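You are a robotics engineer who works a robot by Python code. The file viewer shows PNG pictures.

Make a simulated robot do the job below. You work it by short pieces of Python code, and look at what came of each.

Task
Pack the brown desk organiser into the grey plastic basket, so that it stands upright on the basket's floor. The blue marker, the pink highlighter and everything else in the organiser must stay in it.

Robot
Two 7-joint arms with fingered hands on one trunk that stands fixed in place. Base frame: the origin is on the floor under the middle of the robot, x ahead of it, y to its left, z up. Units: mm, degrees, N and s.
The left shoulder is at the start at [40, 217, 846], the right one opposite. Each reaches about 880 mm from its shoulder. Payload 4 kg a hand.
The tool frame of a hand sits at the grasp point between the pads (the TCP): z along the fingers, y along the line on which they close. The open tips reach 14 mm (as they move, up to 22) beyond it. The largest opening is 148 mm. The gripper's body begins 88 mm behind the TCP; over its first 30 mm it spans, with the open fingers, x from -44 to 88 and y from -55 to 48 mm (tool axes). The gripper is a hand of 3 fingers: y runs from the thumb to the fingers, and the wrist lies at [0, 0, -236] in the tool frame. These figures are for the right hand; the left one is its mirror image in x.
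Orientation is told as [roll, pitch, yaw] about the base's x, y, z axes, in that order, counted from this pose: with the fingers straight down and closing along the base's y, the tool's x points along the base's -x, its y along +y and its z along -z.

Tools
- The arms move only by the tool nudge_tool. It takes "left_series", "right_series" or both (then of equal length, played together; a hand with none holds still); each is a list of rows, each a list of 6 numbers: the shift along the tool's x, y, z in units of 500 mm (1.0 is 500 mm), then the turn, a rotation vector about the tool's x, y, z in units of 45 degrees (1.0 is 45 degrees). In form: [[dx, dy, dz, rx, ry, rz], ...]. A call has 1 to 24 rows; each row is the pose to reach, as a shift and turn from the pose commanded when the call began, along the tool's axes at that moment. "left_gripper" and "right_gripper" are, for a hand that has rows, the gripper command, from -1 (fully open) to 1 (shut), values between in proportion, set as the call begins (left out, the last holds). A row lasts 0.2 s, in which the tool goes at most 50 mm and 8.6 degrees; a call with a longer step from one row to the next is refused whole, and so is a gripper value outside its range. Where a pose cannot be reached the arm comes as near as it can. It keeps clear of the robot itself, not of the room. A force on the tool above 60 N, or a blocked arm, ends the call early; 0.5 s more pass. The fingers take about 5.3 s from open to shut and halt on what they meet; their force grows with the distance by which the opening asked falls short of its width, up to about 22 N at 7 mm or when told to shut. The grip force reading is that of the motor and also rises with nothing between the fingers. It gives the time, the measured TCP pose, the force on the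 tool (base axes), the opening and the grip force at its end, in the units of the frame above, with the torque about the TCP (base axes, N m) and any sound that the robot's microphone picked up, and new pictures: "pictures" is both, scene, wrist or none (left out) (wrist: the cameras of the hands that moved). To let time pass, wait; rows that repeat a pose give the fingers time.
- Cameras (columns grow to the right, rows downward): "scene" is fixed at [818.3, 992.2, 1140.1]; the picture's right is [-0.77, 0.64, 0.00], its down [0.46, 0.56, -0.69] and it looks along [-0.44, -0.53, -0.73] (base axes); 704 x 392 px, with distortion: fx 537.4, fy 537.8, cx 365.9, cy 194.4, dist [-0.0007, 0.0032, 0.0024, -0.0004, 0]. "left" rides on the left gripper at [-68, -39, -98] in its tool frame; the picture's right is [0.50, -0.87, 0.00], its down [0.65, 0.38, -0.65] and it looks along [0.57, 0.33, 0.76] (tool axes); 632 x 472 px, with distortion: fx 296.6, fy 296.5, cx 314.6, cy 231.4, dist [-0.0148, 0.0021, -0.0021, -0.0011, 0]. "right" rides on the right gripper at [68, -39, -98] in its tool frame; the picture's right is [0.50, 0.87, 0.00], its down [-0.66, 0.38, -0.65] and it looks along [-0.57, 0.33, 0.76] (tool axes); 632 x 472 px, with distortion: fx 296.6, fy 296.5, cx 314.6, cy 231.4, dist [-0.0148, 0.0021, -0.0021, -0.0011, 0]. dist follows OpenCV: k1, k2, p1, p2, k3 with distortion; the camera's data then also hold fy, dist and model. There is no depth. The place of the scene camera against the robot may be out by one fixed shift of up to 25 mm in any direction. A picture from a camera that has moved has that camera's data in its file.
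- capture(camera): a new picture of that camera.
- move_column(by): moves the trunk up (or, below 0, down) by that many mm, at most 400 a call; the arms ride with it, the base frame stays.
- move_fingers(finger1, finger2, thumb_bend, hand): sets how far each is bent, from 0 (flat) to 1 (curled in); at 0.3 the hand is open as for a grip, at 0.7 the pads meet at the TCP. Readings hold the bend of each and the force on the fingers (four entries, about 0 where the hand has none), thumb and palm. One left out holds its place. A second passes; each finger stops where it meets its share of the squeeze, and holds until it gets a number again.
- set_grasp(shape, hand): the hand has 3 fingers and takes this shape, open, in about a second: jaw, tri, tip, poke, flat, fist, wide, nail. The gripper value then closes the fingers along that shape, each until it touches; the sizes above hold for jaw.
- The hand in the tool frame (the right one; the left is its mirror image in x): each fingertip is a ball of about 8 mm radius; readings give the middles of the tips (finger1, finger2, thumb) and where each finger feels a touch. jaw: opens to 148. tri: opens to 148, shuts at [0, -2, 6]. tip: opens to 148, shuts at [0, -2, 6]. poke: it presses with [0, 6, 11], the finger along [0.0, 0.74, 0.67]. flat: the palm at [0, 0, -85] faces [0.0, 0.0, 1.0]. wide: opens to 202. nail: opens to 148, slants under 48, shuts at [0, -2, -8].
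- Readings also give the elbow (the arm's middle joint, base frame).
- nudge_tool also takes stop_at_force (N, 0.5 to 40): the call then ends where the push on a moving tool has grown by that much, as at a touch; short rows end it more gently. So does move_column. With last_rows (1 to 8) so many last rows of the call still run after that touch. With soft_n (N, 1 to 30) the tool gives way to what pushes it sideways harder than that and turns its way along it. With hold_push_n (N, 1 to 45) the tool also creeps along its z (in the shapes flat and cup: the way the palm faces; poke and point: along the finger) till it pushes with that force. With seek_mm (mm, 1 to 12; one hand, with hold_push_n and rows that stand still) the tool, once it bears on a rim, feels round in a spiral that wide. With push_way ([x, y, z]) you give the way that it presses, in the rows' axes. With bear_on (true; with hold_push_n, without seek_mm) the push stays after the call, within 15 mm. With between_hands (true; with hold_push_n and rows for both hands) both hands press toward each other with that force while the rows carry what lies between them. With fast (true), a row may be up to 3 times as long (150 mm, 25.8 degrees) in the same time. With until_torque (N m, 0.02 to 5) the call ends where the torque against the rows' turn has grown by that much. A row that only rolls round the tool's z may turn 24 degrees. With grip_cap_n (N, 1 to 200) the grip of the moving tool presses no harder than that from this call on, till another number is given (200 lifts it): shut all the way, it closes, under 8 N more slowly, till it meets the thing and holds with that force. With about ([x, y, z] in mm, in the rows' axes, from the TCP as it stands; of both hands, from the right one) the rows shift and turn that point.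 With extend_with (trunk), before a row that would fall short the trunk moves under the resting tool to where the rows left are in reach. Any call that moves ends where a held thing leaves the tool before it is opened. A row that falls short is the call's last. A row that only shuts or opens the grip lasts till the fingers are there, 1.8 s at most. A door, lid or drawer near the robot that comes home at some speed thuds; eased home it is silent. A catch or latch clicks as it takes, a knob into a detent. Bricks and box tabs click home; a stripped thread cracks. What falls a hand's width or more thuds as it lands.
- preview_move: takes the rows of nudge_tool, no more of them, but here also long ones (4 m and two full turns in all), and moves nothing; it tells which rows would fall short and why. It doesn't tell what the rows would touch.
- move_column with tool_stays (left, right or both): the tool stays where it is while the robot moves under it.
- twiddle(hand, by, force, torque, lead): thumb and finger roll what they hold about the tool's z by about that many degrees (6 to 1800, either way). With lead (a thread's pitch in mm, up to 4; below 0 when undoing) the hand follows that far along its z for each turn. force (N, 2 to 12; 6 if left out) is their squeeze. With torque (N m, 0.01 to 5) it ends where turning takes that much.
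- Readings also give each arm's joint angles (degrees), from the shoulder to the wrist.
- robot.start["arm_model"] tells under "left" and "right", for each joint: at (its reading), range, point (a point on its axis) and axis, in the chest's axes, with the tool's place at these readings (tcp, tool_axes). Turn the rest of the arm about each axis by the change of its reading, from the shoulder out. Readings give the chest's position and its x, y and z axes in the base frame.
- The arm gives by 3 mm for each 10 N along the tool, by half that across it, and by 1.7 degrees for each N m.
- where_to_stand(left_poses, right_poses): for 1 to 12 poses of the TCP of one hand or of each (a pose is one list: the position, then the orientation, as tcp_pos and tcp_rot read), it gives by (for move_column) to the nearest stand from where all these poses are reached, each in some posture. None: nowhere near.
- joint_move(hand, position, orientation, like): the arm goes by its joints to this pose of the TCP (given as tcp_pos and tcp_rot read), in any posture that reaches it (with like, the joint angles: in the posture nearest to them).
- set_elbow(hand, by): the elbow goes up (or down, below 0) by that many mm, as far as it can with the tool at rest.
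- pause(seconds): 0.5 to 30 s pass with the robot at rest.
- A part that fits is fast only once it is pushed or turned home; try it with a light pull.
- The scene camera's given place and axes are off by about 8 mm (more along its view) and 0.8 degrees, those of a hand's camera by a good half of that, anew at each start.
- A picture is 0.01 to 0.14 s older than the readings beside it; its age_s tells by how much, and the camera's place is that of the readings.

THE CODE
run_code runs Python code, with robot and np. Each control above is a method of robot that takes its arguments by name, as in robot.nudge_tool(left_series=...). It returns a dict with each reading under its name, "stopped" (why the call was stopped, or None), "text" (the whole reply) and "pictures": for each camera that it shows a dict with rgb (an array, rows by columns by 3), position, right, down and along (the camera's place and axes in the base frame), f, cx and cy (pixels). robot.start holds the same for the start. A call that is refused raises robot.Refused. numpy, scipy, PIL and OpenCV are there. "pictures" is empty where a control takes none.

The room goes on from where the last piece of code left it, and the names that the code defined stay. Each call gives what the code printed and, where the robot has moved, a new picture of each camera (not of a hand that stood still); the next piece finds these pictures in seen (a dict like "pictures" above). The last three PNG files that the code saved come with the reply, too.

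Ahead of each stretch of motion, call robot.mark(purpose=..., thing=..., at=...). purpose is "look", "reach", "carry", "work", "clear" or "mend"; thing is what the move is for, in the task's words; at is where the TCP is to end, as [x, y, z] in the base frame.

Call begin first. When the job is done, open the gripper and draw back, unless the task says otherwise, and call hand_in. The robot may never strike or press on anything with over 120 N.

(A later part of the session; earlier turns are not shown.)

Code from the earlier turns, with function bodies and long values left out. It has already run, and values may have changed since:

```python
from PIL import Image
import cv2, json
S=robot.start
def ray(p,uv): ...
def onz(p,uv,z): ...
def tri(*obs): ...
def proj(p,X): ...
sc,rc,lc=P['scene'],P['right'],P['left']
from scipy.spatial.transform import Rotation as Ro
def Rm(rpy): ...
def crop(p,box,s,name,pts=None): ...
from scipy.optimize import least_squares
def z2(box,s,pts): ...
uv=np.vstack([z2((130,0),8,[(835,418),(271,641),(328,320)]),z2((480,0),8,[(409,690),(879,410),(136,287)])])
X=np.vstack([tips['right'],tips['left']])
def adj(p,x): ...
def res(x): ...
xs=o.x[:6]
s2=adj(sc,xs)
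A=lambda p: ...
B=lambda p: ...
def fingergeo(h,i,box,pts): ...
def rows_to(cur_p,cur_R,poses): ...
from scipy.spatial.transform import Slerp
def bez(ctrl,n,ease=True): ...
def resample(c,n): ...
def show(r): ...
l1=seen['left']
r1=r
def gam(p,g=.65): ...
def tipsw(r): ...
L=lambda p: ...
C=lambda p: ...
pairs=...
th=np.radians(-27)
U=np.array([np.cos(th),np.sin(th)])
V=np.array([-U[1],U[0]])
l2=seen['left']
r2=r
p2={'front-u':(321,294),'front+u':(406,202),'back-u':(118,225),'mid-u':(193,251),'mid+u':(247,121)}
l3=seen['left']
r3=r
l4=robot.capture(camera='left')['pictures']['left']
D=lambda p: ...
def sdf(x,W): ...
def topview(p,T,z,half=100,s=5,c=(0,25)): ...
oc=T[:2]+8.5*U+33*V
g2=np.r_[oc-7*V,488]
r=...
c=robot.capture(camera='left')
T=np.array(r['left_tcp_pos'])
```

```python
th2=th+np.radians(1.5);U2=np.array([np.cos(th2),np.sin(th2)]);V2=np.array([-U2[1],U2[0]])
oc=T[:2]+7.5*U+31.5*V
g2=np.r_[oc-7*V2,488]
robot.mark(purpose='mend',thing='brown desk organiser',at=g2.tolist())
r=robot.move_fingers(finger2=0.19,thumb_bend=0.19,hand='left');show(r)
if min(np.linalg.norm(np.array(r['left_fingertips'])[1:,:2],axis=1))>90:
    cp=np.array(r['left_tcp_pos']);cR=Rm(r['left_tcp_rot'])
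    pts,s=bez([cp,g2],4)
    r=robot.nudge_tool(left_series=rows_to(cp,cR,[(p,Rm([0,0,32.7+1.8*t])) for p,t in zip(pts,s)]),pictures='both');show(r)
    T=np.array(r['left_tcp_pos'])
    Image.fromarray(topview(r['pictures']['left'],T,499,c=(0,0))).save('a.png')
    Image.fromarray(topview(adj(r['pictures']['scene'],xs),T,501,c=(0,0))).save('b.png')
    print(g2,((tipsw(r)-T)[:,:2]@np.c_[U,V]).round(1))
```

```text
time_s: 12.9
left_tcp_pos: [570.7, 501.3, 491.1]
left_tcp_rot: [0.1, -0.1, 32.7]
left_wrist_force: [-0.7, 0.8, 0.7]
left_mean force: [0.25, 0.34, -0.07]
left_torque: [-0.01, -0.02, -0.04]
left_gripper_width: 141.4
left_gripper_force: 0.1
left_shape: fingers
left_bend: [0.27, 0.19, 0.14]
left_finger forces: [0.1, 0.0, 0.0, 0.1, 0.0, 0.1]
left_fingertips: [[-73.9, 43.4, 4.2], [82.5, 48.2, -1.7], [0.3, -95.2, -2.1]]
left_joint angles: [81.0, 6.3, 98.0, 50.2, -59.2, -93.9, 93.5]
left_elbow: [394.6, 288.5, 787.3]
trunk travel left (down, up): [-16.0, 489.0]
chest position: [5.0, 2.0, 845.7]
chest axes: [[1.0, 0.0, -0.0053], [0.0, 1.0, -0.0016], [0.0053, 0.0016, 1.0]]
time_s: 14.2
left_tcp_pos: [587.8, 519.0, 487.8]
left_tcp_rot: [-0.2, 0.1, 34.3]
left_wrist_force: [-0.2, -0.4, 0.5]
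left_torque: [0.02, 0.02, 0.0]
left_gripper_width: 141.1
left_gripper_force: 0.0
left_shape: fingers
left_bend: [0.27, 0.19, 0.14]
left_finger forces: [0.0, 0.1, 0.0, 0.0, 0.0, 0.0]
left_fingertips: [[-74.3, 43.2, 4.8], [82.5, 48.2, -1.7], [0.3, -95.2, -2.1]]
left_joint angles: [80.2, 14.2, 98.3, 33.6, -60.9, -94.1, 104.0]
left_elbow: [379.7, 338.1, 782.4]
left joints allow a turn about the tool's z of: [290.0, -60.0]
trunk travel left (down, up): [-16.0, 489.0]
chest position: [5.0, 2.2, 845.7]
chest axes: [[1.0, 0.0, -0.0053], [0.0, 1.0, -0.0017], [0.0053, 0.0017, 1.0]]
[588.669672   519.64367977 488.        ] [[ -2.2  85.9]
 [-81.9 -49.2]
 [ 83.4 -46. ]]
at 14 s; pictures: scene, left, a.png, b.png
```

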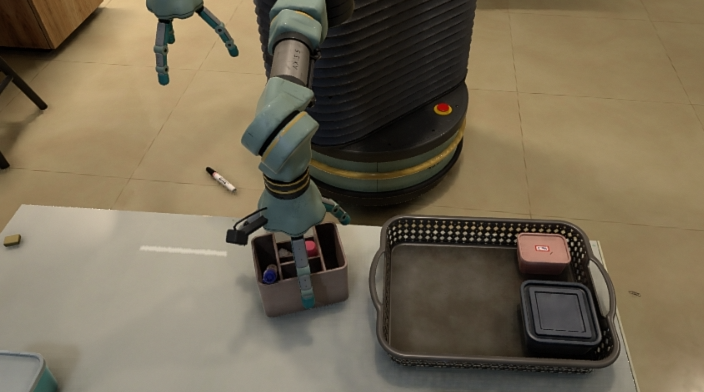

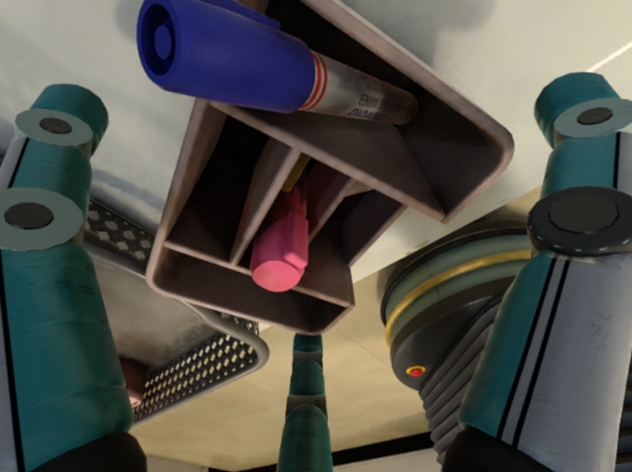

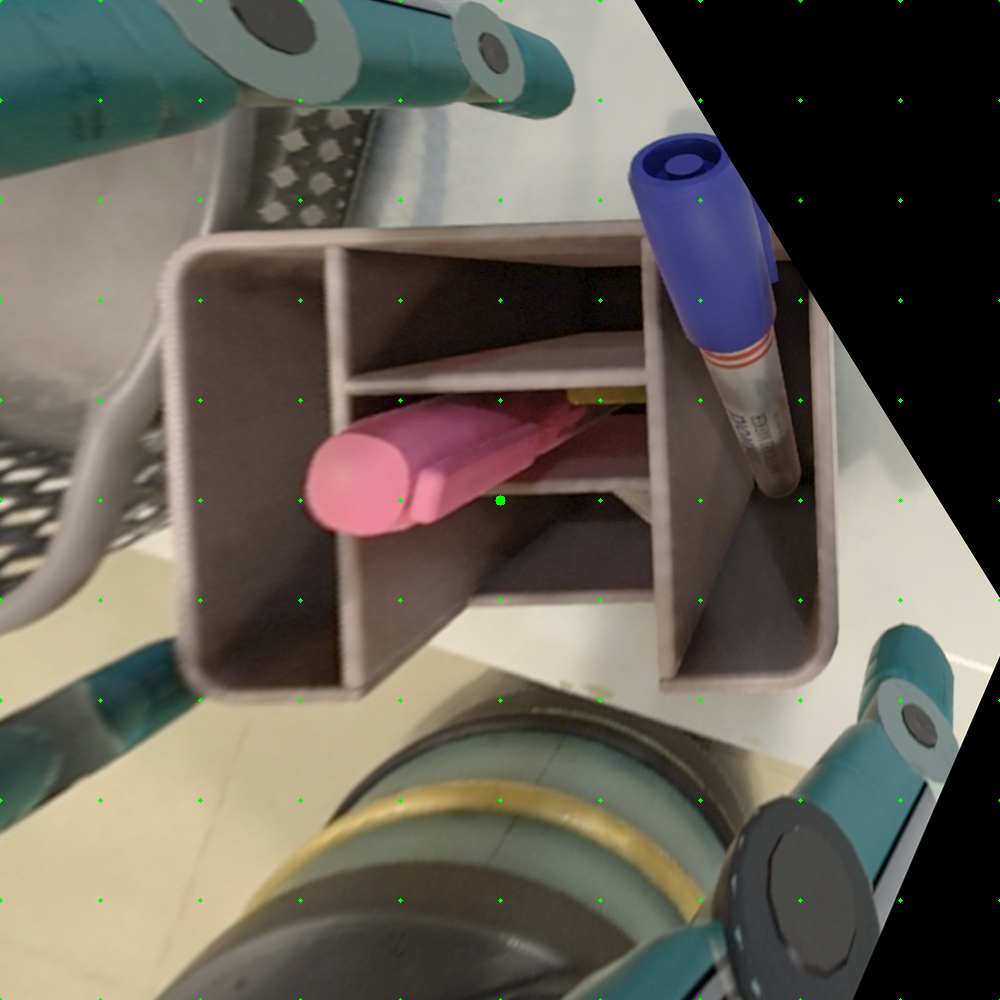

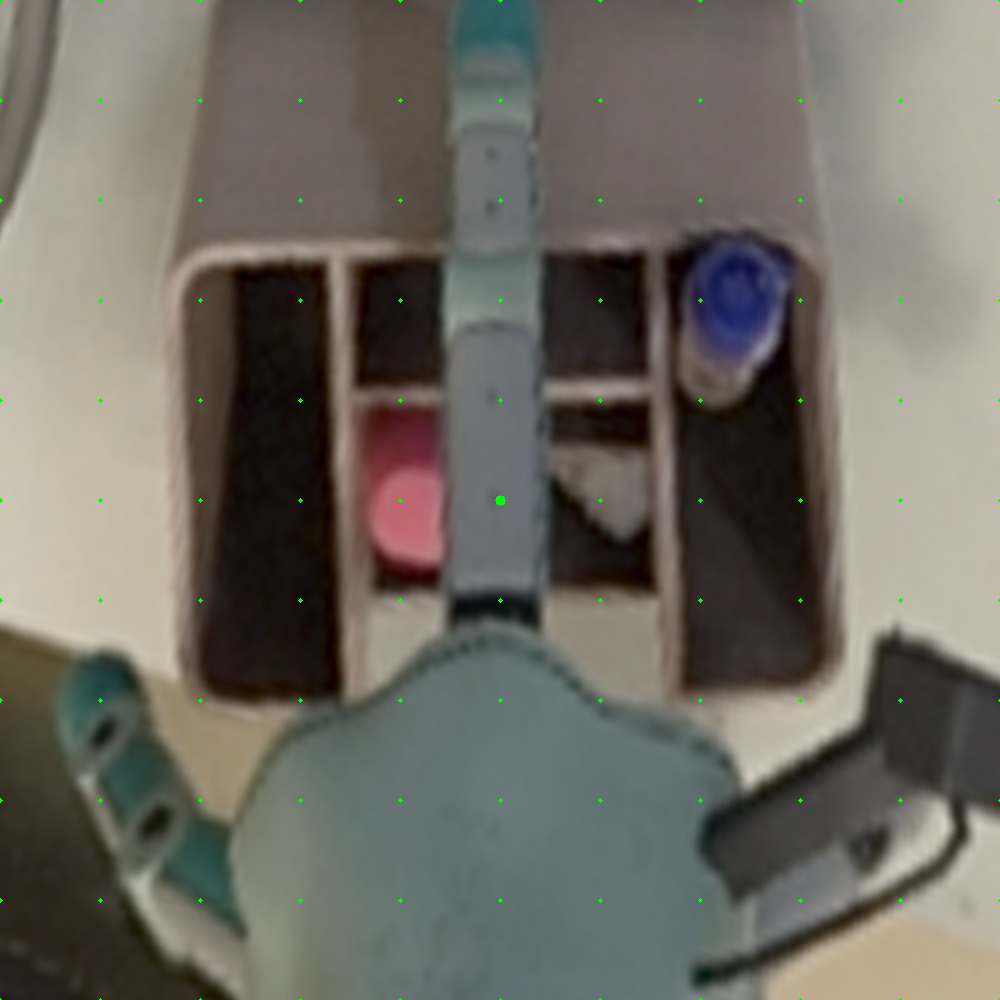

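```python
l5=seen['left'];r5=r
r=robot.move_fingers(finger1=0.415,finger2=0.29,thumb_bend=0.29,hand='left');show(r)
```

```text
time_s: 16.4
left_tcp_pos: [587.7, 518.9, 488.3]
left_tcp_rot: [-0.2, 0.1, 34.3]
left_wrist_force: [0.0, 0.1, -0.2]
left_mean force: [0.09, -0.02, 0.14]
left_torque: [-0.01, 0.09, -0.01]
left_gripper_width: 116.4
left_gripper_force: 1.6
left_shape: fingers
left_bend: [0.42, 0.28, 0.3]
left_finger forces: [1.3, 1.8, 0.0, 0.1, 0.0, 0.1]
left_fingertips: [[-52.3, 29.1, 4.7], [74.0, 39.9, 5.6], [0.0, -89.9, 2.1]]
left_touch: [[-46.7, 26.3, 5.2], [65.3, 34.8, -7.6], -]
left_joint angles: [80.2, 14.2, 98.3, 33.6, -60.9, -94.2, 104.0]
left_elbow: [379.7, 338.1, 782.4]
trunk travel left (down, up): [-16.0, 489.0]
chest position: [4.9, 2.1, 845.7]
chest axes: [[1.0, 0.0001, -0.0052], [-0.0001, 1.0, -0.0017], [0.0052, 0.0017, 1.0]]
at 16 s; pictures: scene, left
```

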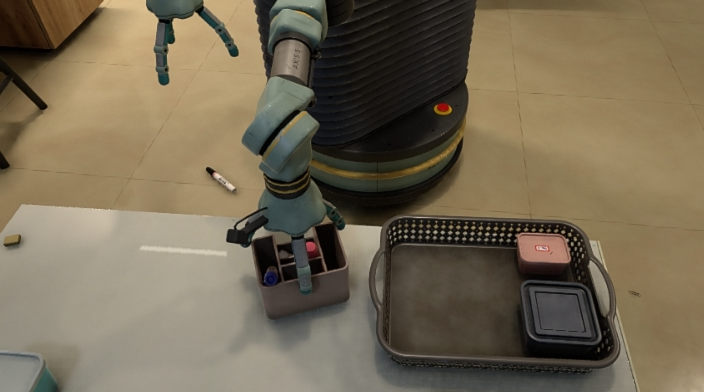

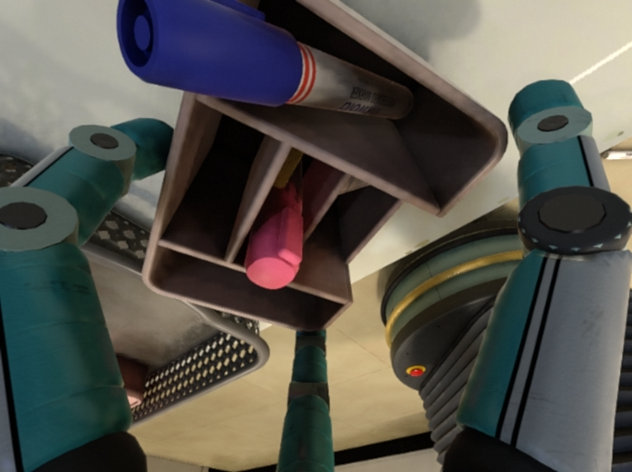

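```python
r=robot.nudge_tool(left_series=[[0]*6],left_gripper=1.0);show(r)
```

```text
time_s: 17.8
left_tcp_pos: [588.4, 518.6, 489.3]
left_tcp_rot: [-0.2, -0.1, 34.7]
left_wrist_force: [-0.7, 0.1, 4.4]
left_mean force: [-0.15, -0.07, 2.33]
left_torque: [-0.07, -0.16, 0.02]
left_gripper_width: 130.8
left_gripper_force: 21.7
left_shape: jaw
left_bend: [0.41, 0.33, 0.33]
left_finger forces: [25.7, 21.3, 0.0, 0.0, 18.7, 0.1]
left_fingertips: [[-53.3, 31.5, 6.4], [66.5, 36.5, 7.0], [0.1, -78.9, 5.7]]
left_touch: [[-49.1, 29.0, 6.0], [62.5, 33.7, -2.6], [-3.6, -73.7, -7.0]]
left_joint angles: [80.2, 13.8, 98.2, 34.2, -60.8, -94.0, 104.0]
left_elbow: [380.8, 333.3, 781.5]
left joints allow a turn about the tool's z of: [290.0, -60.0]
trunk travel left (down, up): [-16.0, 489.0]
chest position: [4.7, 1.9, 845.7]
chest axes: [[1.0, 0.0, -0.0049], [0.0, 1.0, -0.0014], [0.0049, 0.0014, 1.0]]
at 18 s; pictures: scene, left
```

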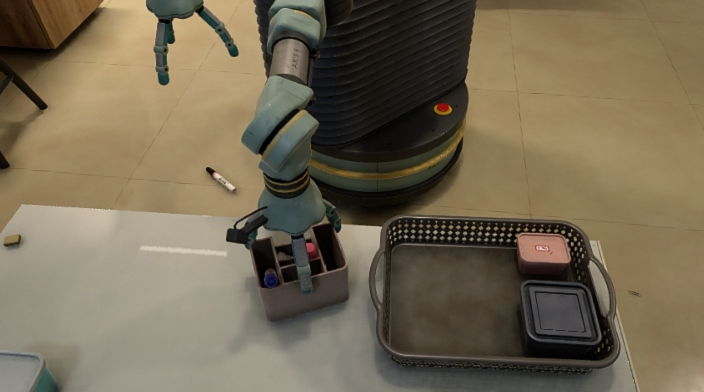

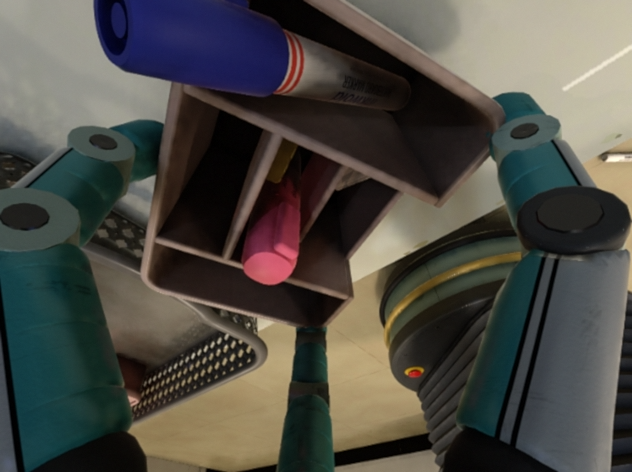

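```python
l6=seen['left'];r6=r
cp=np.array(r['left_tcp_pos']);cR=Rm(r['left_tcp_rot'])
top=np.array([578,518,600.])
pts,s=bez([cp,cp+[0,0,70],top],8)
rows=rows_to(cp,cR,[(p,cR) for p in pts])
pv=robot.preview_move(left_series=rows);print(pv['text'])
if pv['text'].startswith('every'):
    robot.mark(purpose='carry',thing='brown desk organiser',at=top.tolist())
    r=robot.nudge_tool(left_series=rows);show(r)
```

```text
every row is in reach
left fingertips at the last pose, as now bent (base frame): [[604.0, 574.0, 592.0], [501.0, 511.0, 590.0], [622.0, 454.0, 592.0]]
time_s: 19.2
left_tcp_pos: [584.2, 516.3, 555.2]
left_tcp_rot: [0.0, -0.1, 34.8]
left_wrist_force: [0.0, 0.7, -0.6]
left_torque: [-0.02, 0.01, 0.02]
left_gripper_width: 51.7
left_gripper_force: 0.1
left_shape: jaw
left_bend: [0.7, 0.63, 0.5]
left_finger forces: [0.0, 0.0, 0.0, 0.0, 0.0, 0.0]
left_fingertips: [[-10.9, 5.6, 1.8], [19.6, 11.4, 3.8], [0.1, -43.4, 6.3]]
left_joint angles: [87.0, 10.0, 96.7, 44.0, -61.2, -100.2, 101.6]
left_elbow: [392.9, 313.9, 824.9]
left joints allow a turn about the tool's z of: [290.0, -70.0]
trunk travel left (down, up): [-16.0, 490.0]
chest position: [4.9, 1.9, 845.7]
chest axes: [[1.0, 0.0, -0.0052], [0.0, 1.0, -0.0014], [0.0052, 0.0014, 1.0]]
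stopped in row 5 (left hand): the held thing left the tool; the commanded pose is now the measured one
at 19 s; pictures: scene, left
```

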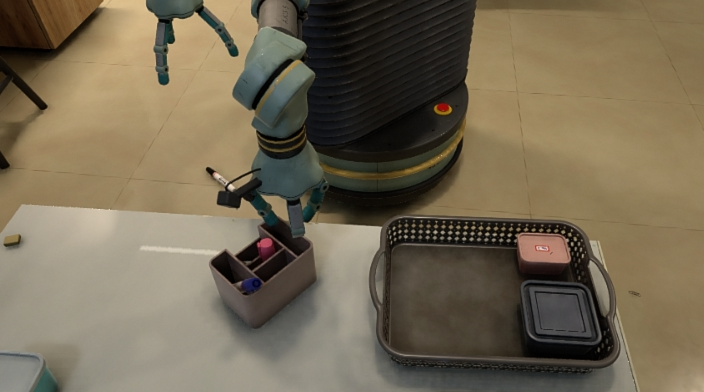

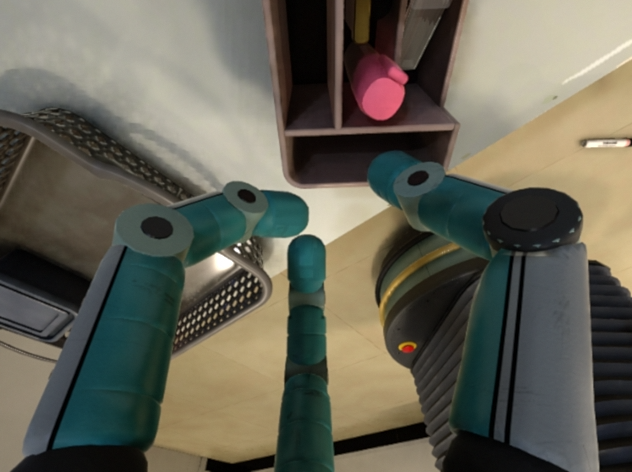

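```python
r7=r;l7=robot.capture(camera='left')['pictures']['left']
def scene_avg(n=5):
    cs=[robot.capture(camera='scene')['pictures']['scene'] for _ in range(n)]
    q=dict(cs[0]);q['rgb']=np.mean([c['rgb'] for c in cs],0).astype(np.uint8);return q
sc7=scene_avg()
crop(gam(sc7),(200,205,330,335),8,'a.png',proj(s2,tipsw(r7)))
crop(gam(l7),(220,0,490,300),4,'b.png',proj(l7,tipsw(r7)))
crop(gam(l1),(0,0,632,400),2,'c.png',proj(l1,tipsw(r1)))
```

```text
at 21 s; pictures: a.png, b.png, c.png
```

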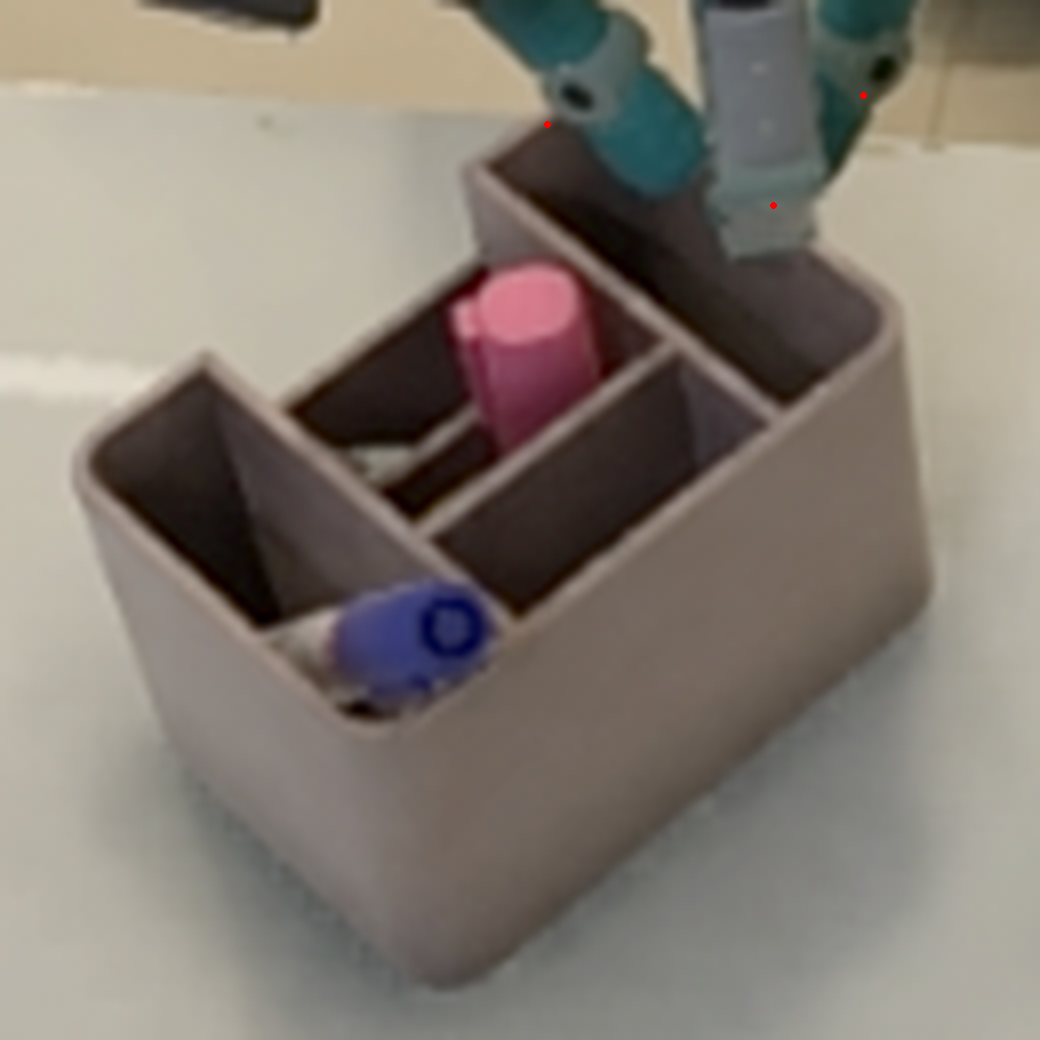

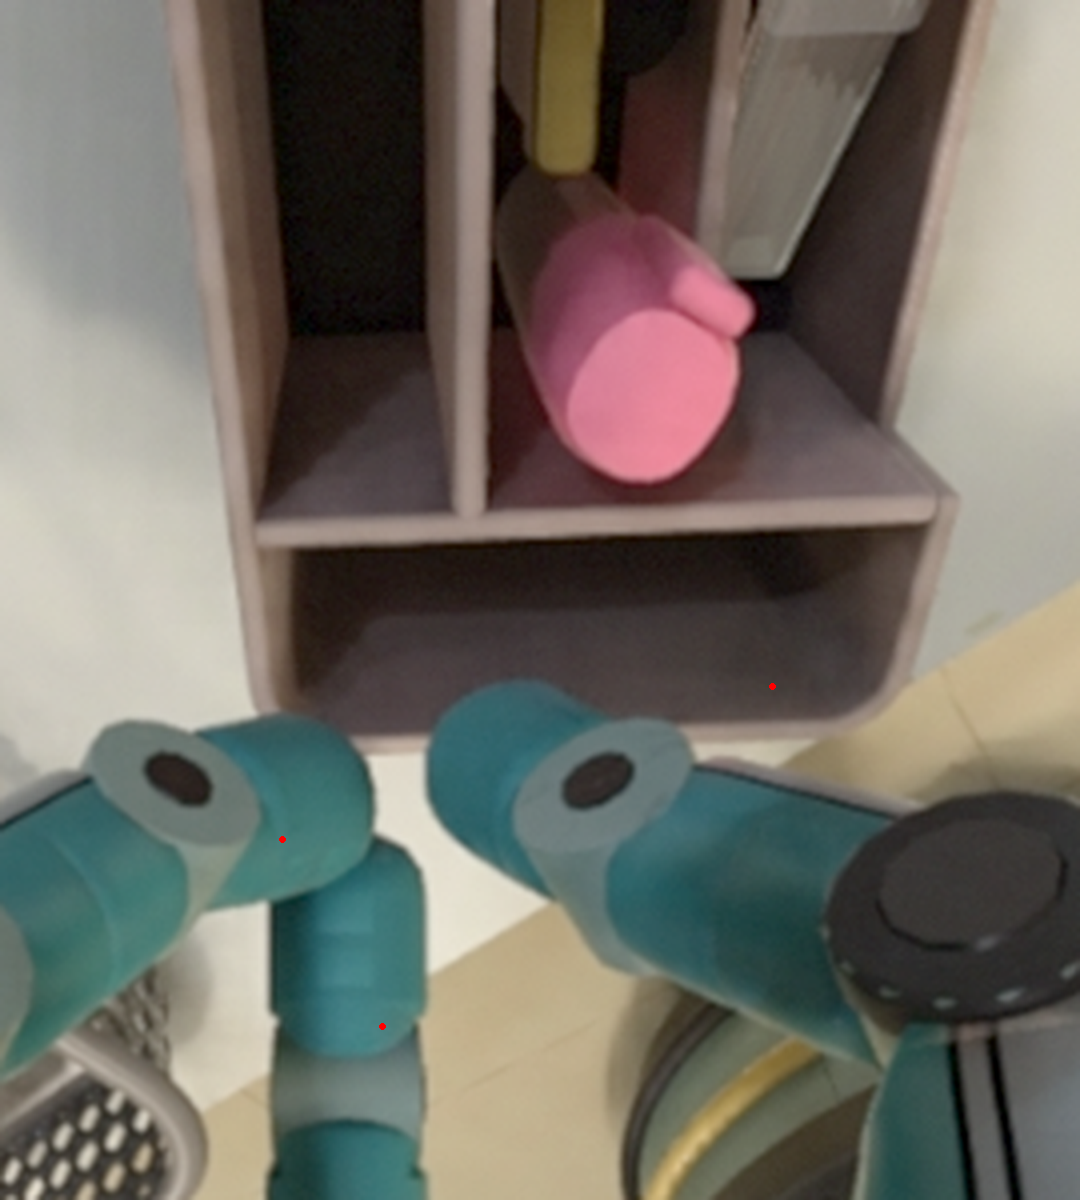

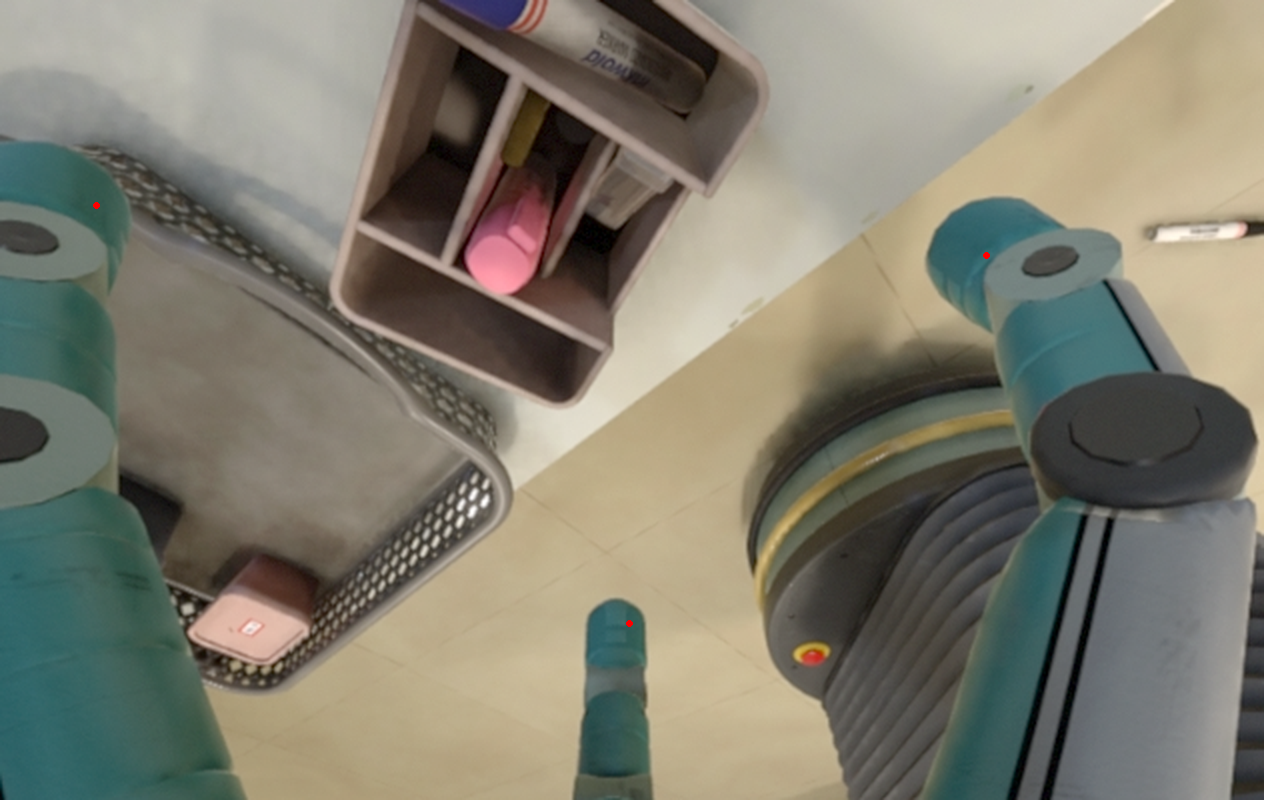

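```python
def hcam(p,rr,m):
    R=Rm(rr['left_tcp_rot']);return adj(p,np.r_[R@m[:3],R@m[3:6]])
def toolw(rr,q): return np.array(rr['left_tcp_pos'])+np.atleast_2d(q)@Rm(rr['left_tcp_rot']).T
F=lambda p:z2((200,205),8,p)
G=lambda p:z2((220,0),4,p)
def boxpts(pose,d):
    a,b,c,z=d
    loc={'front-u':(-a,-b),'front+u':(a,-b),'back-u':(-a,b),'back+u':(a,b),'mid-u':(-a,c),'mid+u':(a,c)}
    t=np.radians(pose[2]);M=np.array([[np.cos(t),-np.sin(t)],[np.sin(t),np.cos(t)]])
    return {k:np.r_[pose[:2]+M@v,z] for k,v in loc.items()}
T5=np.array(r5['left_tcp_pos'])
def fromtop(p,T,z,px,c=(0,0)):
    return proj(p,np.r_[T[:2]+(px[0]/5-100+c[0])*U+(100-px[1]/5+c[1])*V,z])[0]
obs=[]
for k,(a,b) in pairs.items():
    if k!='hl': obs+=[(0,k,None,None,C(a)),(0,k,l1,r1,L(b))]
for k,b in p2.items(): obs.append((0,k,l2,r2,np.array(b,float)))
for k,b in {'front-u':(351,693),'front+u':(668,683),'back-u':(334,238),'mid-u':(340,386),'mid+u':(655,378)}.items():
    obs.append((1,k,l5,r5,fromtop(l5,T5,499,b)))
for k,b in {'front-u':(473,168),'front+u':(208,360),'back-u':(780,420),'back+u':(518,628),'mid-u':(678,336),'mid+u':(417,535)}.items(): obs.append((2,k,None,None,F(b)))
for k,b in {'front-u':(945,507),'back-u':(245,535),'mid-u':(470,526)}.items(): obs.append((2,k,l7,r7,G(b)))
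tipobs=[(X[i],uv[i]) for i in range(6)]+list(zip(tipsw(r1),z2((225,140),8,[(627,790),(880,208),(177,322)])))
e2=np.array([.866,.5,0]);n2=np.array([.5,-.866,0])
def res2(x):
    s=adj(sc,x[:6]);m=x[6:12];d=x[12:16];poses=x[16:25].reshape(3,3)
    out=[x[:3]/15,x[3:6]/.6,m[:3]/3.5,m[3:]/.45]
    for i,k,p,rr,o_ in obs:
        cam=s if p is None else hcam(p,rr,m)
        out.append((proj(cam,boxpts(poses[i],d)[k])[0]-o_)/(.5 if p is None else 1.3))
    for q,o_ in tipobs: out.append((proj(s,q)[0]-o_)/1.)
    c0=hcam(lc,S,m)
    for j,(a,b) in enumerate([((66,127),(535,126))]):
        q=x[25:28];base=q[0]*e2+[0,0,q[2]]
        out+=[(proj(c0,toolw(S,base-q[1]*n2))[0]-a)/3,(proj(c0,toolw(S,base+q[1]*n2))[0]-b)/3]
    c1=hcam(l1,r1,m)
    out.append((proj(c1,toolw(r1,75.3*e2+[0,0,6]))[0]-[307.8,313])/[1,2])
    out.append((proj(c1,toolw(r1,[10*e2+[0,0,4],63*e2+[0,0,-44]]))[:,0]-[306.7,306])/1.2)
    lab=x[28:31]
    out+=[(proj(s,lab)[0]-(541.7,247.8))/.7,(proj(c0,lab)[0]-(129.2,56.5))/1.2,(proj(c1,lab)[0]-(124.5,313.3))/1.2]
    cor=x[31:34]
    out+=[(proj(s,cor)[0]-(598,240.5))/1,(proj(c0,cor)[0]-(201,151.5))/1.2]
    return np.concatenate(out)
x0=np.r_[xs,np.zeros(6),31.5,45.5,16.5,498,581,522,-27,591,526,-25.5,622,487,-54,-35,70,-14,270,738,453,145,776,407]
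o=least_squares(res2,x0,loss='soft_l1');xb=o.x
np.set_printoptions(suppress=True)
print(xb.round(2),o.cost,len(o.fun));print(np.sqrt(np.diag(np.linalg.inv(o.jac.T@o.jac))).round(1))
xs=xb[:6];mnt=xb[6:12];s2=adj(sc,xs);zr=xb[15]
oc=xb[22:24];th=np.radians(xb[24]);Uo,Vo=U,V
U=np.array([np.cos(th),np.sin(th)]);V=np.array([-U[1],U[0]])
Image.fromarray(topview(hcam(l7,r7,mnt),np.r_[oc,0],zr,c=(0,0))).save('a.png')
Image.fromarray(topview(adj(sc7,xs),np.r_[oc,0],zr,c=(0,0))).save('b.png')
print('marker top',tri((hcam(l5,r5,mnt),(160,41)),(s2,(270,274))))
```

```text
[  7.79 -12.76  -3.2   -0.9   -0.02  -0.01   2.73  -1.97   1.93   0.24
   0.49   0.01  31.7   45.91  16.29 496.24 577.77 519.02 -26.72 588.93
 521.76 -25.34 633.39 489.07   7.17 -59.67  36.13 -50.44 266.65 737.43
 450.87 143.95 774.68 408.17] 14.142377202444798 110
[ 3.2  2.3  3.6  0.2  0.2  0.1  1.1  0.8  1.3  0.2  0.2  0.2  0.2  0.3
  0.3  1.3  1.   0.5  0.3  1.1  0.6  0.4  1.   0.7  0.4  7.7 15.4 19.4
  1.5  1.1  1.9  2.1  1.7  3.1]
marker top (array([652.8, 548.4, 522.3]), [1.4, 1.4])
at 21 s; pictures: a.png, b.png
```

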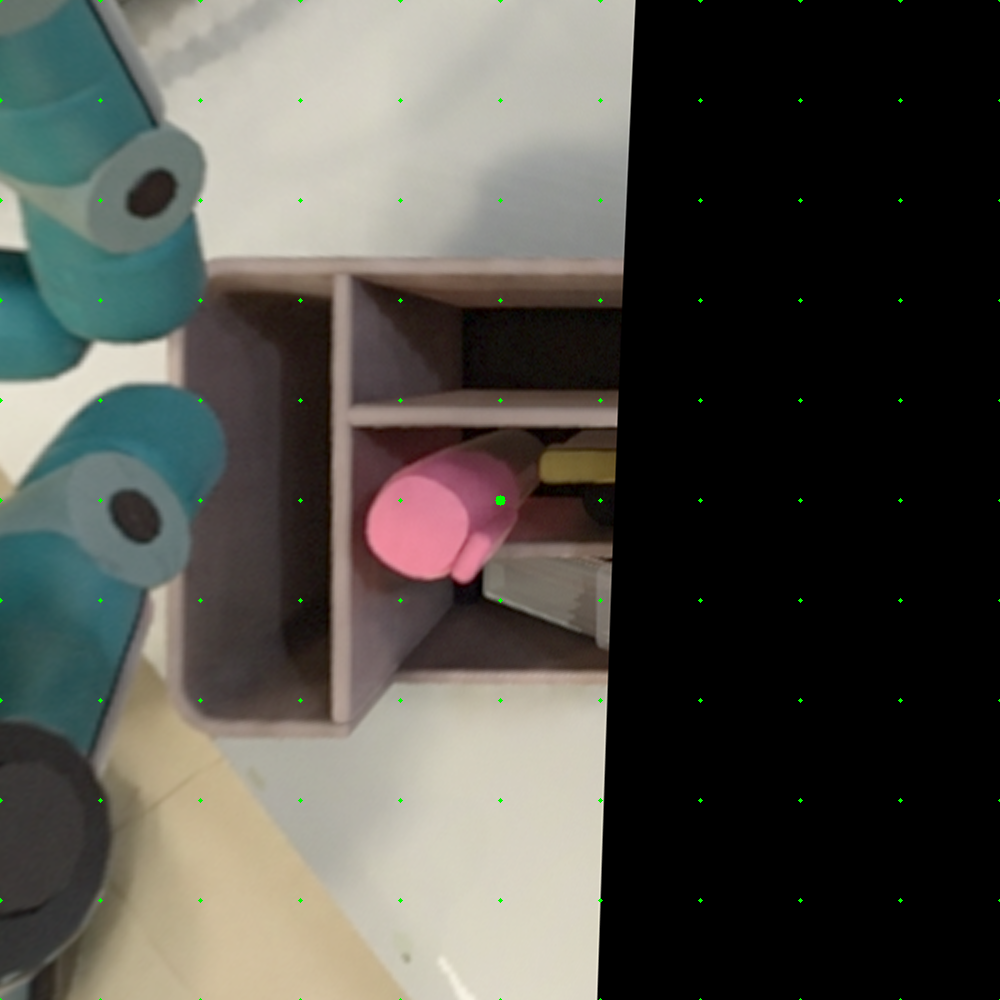

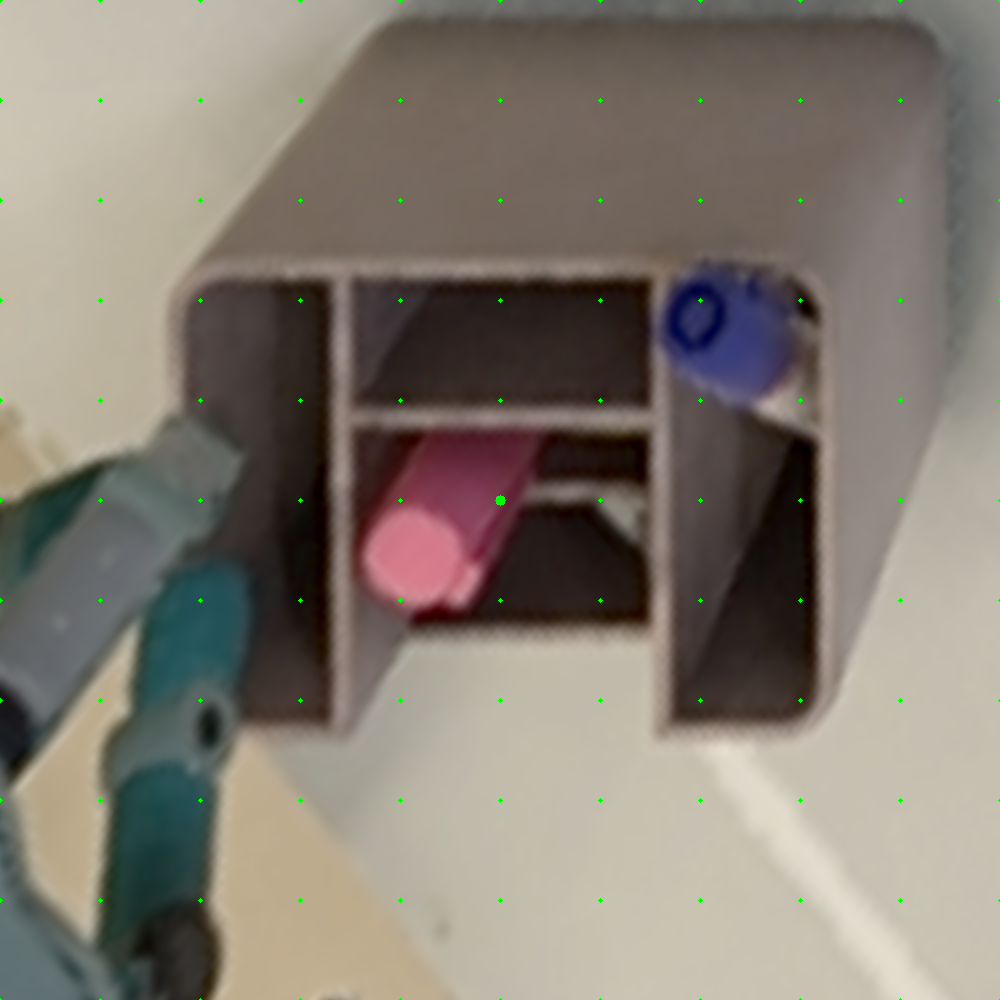

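```python
cp=np.array(r7['left_tcp_pos']);cR=Rm(r7['left_tcp_rot'])
yawg=60+np.degrees(th)
def lean(deg,az):
    # wrist leans toward azimuth az
    a=np.radians(az);return Ro.from_rotvec(np.radians(deg)*np.array([-np.sin(a),np.cos(a),0])).as_matrix()
for az in (205,235,260):
  for dg in (0,2,4,6,8,12):
    R=lean(dg,az)@Rm([0,0,yawg])
    g=oc+8*V
    t=robot.preview_move(left_series=rows_to(cp,cR,[(np.r_[g,550],R),(np.r_[g,515],R),(np.r_[g,476],R)]))['text'].split('\n')[0]
    print(az,dg,t[:200])
```

```text
205 0 left hand would fall short: row 1, 2, 3 (row 1: the arm is stretched; short by 14.0 mm and 8.0 degrees; no clear posture reaches the last pose from here; it does with the tool turned by [28.0, -12.0, 
205 2 left hand would fall short: row 1, 2, 3 (row 1: the arm is stretched; short by 4.0 mm and 2.0 degrees; no clear posture reaches the last pose from here; it does with the tool turned by [-12.0, -28.0, 
205 4 left hand would fall short: row 3 (row 3: the arm is stretched; short by 18.0 mm and 0.0 degrees; no clear posture reaches the last pose from here; it does with the tool turned by [6.0, -14.0, 0.0] de
205 6 every row is in reach
205 8 every row is in reach
205 12 every row is in reach
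235 0 left hand would fall short: row 1, 2, 3 (row 1: the arm is stretched; short by 14.0 mm and 8.0 degrees; no clear posture reaches the last pose from here; it does with the tool turned by [28.0, -12.0, 
235 2 left hand would fall short: row 1, 2, 3 (row 1: the arm is stretched; short by 5.0 mm and 3.0 degrees; no clear posture reaches the last pose from here; it does with the tool turned by [-12.0, -28.0, 
235 4 left hand would fall short: row 3 (row 3: the arm is stretched; short by 29.0 mm and 0.0 degrees; no clear posture reaches the last pose from here; it does with the tool turned by [6.0, -14.0, -1.0] d
235 6 every row is in reach
235 8 every row is in reach
235 12 every row is in reach
260 0 left hand would fall short: row 1, 2, 3 (row 1: the arm is stretched; short by 14.0 mm and 8.0 degrees; no clear posture reaches the last pose from here; it does with the tool turned by [28.0, -12.0, 
260 2 left hand would fall short: row 1, 2, 3 (row 1: the arm is stretched; short by 9.0 mm and 5.0 degrees; no clear posture reaches the last pose from here; it does with the tool turned by [-12.0, -28.0, 
260 4 left hand would fall short: row 2, 3 (row 2: the arm is stretched; short by 24.0 mm and 0.0 degrees; no clear posture reaches the last pose from here; it does with the tool turned by [-12.0, -28.0, -2
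260 6 left hand would fall short: row 3 (row 3: the arm is stretched; short by 29.0 mm and 0.0 degrees; no clear posture reaches the last pose from here; it does with the tool turned by [6.0, -14.0, -1.0] d
260 8 left hand would fall short: row 3 (row 3: the arm is stretched; short by 5.0 mm and 0.0 degrees; no clear posture reaches the last pose from here; it does with the tool turned by [6.0, -14.0, -2.0] de
260 12 every row is in reach
at 21 s; pictures: scene, left
```

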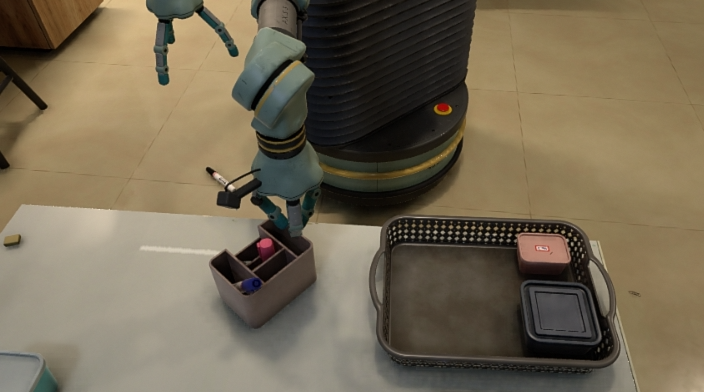

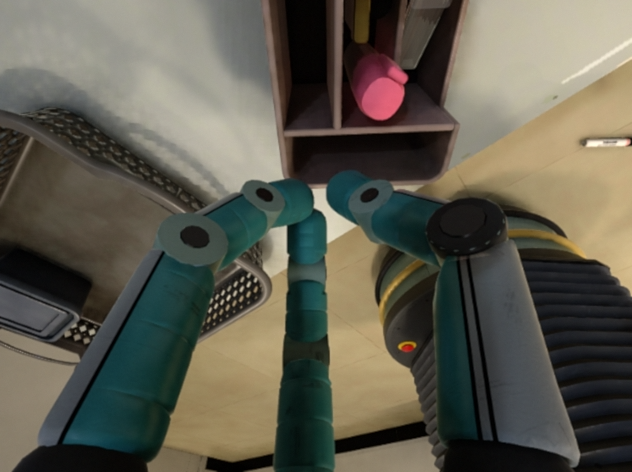

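```python
def joints(p,rr,i,px):
    cam=hcam(p,rr,mnt);R=Rm(rr['left_tcp_rot']);T_=np.array(rr['left_tcp_pos'])
    e={0:np.array([-.866,.5,0]),2:np.array([0,-1.,0])}[i];n=np.cross(e,[0,0,1])
    out=[]
    for q in px:
        o_,d=ray(cam,q);o_=R.T@(o_-T_);d=R.T@d;s_=np.sign(o_@n)
        w=o_+d*(s_*9.5-o_@n)/(d@n);out.append([w@e,w[2]])
    t=np.array(rr['left_fingertips'][i]);print(np.round(out,1).tolist(),[round(float(t@e),1),float(t[2])])
joints(lc,S,0,[(34,215),(66,127)]);joints(lc,S,2,[(555,212),(535,126)])
joints(l1,r1,2,[(566,210),(525,129)])
joints(l6,r6,0,[(24,216),(102,142)])
joints(l3,r3,2,[(577,211),(479,151)])
joints(l3,r3,2,[(570,212),(464,158)])
joints(l7,r7,0,[(195,237),(263,195)]);joints(l7,r7,2,[(465,222),(370,195)])
```

```text
[[67.0, -49.1], [78.0, -18.7]] [82.5, 6.1]
[[64.8, -47.7], [76.7, -17.6]] [82.5, 5.8]
[[66.5, -49.8], [74.2, -19.6]] [73.6, 5.9]
[[67.1, -49.1], [68.5, -17.2]] [61.9, 6.4]
[[69.8, -49.3], [64.0, -16.8]] [58.1, 6.2]
[[68.7, -48.9], [59.7, -16.9]] [58.1, 6.2]
[[37.1, -37.5], [22.2, -7.7]] [12.2, 1.8]
[[50.1, -40.0], [30.1, -13.8]] [43.4, 6.3]
at 21 s; pictures: none, as the robot has not moved
```

```python
Rg=lean(4,205)@Rm([0,0,yawg])
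g=oc-16.7*U+12*V
hov=np.r_[g,530]
pts,s=bez([cp,np.r_[g,562],np.r_[g,555],hov],16)
sl=Slerp([0,1],Ro.from_matrix([cR,Rg]))
rows=rows_to(cp,cR,[(p,sl(t).as_matrix()) for p,t in zip(pts,s)])
pv=robot.preview_move(left_series=rows+rows_to(cp,cR,[(np.r_[g,476],Rg),(np.r_[g+[4,2],474],Rg)]));print(hov,pv['text'])
if pv['text'].startswith('every'):
    robot.mark(purpose='mend',thing='brown desk organiser',at=hov.tolist())
    r=robot.nudge_tool(left_series=rows,left_gripper=1-2*133/148);show(r)
```

```text
[615.3225703  498.89149876 530.        ] every row is in reach
left fingertips at the last pose, as now bent (base frame): [[623.0, 507.0, 466.0], [616.0, 496.0, 465.0], [637.0, 495.0, 468.0]]
time_s: 24.8
left_tcp_pos: [615.9, 499.5, 529.8]
left_tcp_rot: [-2.9, -3.0, 67.1]
left_wrist_force: [-0.1, 0.2, 0.5]
left_torque: [0.01, 0.01, -0.02]
left_gripper_width: 129.0
left_gripper_force: 0.2
left_shape: jaw
left_bend: [0.34, 0.34, 0.36]
left_finger forces: [0.0, 0.0, 0.0, 0.1, 0.0, 0.0]
left_fingertips: [[-63.5, 37.0, 5.4], [64.0, 37.3, 5.3], [-0.9, -75.3, 6.2]]
left_joint angles: [84.7, 9.0, 97.7, 40.0, -62.2, -92.6, 135.1]
left_elbow: [393.9, 300.8, 811.2]
left joints allow a turn about the tool's z of: [320.0, -30.0]
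trunk travel left (down, up): [-16.0, 490.0]
chest position: [5.1, 2.1, 845.7]
chest axes: [[1.0, 0.0, -0.0054], [0.0, 1.0, -0.0017], [0.0054, 0.0017, 1.0]]
at 25 s; pictures: scene, left
```

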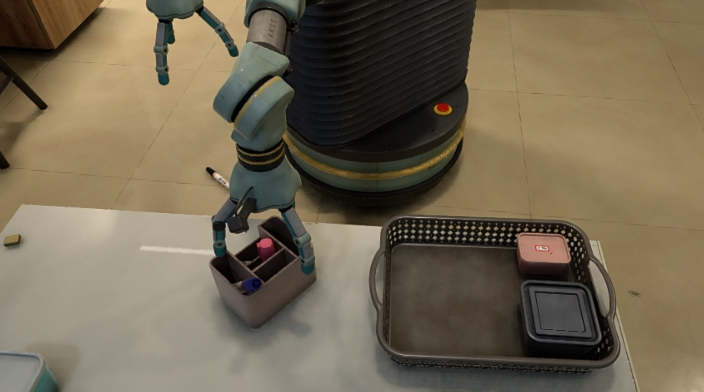

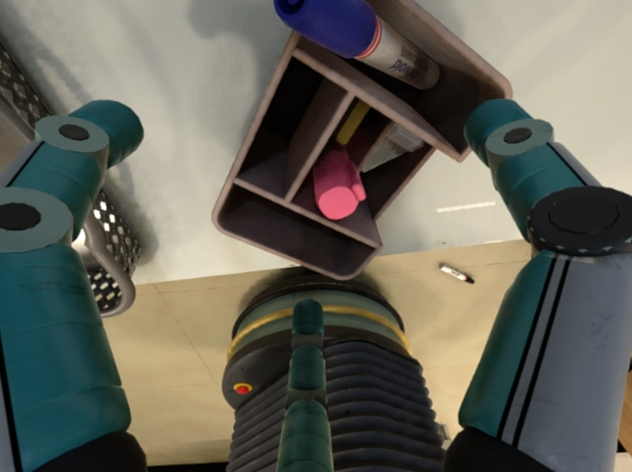

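```python
r8=r;l8=hcam(seen['left'],r,mnt);sc8=adj(seen['scene'],xs)
tw=tipsw(r);loc=(tw[:,:2]-oc)@np.c_[U,V];print(loc.round(1),tw[:,2]-zr)
im=topview(l8,np.r_[oc,0],zr,c=(0,0))
for a,b in loc: cv2.circle(im,(int((a+100)*5),int((100-b)*5)),45,(255,0,0),2)
Image.fromarray(im).save('a.png')
crop(gam(sc8),(200,205,330,335),8,'b.png',proj(sc8,np.vstack([tw,np.c_[tw[:,:2],[zr]*3]])))
mt=tri((l8,(290,1)),(sc8,F((452,627))));print(mt,(mt[0][:2]-oc)@np.c_[U,V])
mb=onz(l8,(428,76),420);print((mb[:2]-oc)@np.c_[U,V])
```

```text
[[-15.8  86.1]
 [-79.9 -23.9]
 [ 49.8 -24.4]] [29.62800118 23.03974474 31.22769055]
(array([671.8, 545.7, 517.6]), [1.3, 1.3]) [45.17929746 51.39147624]
[ 53.60783151 -38.20561806]
at 25 s; pictures: a.png, b.png
```

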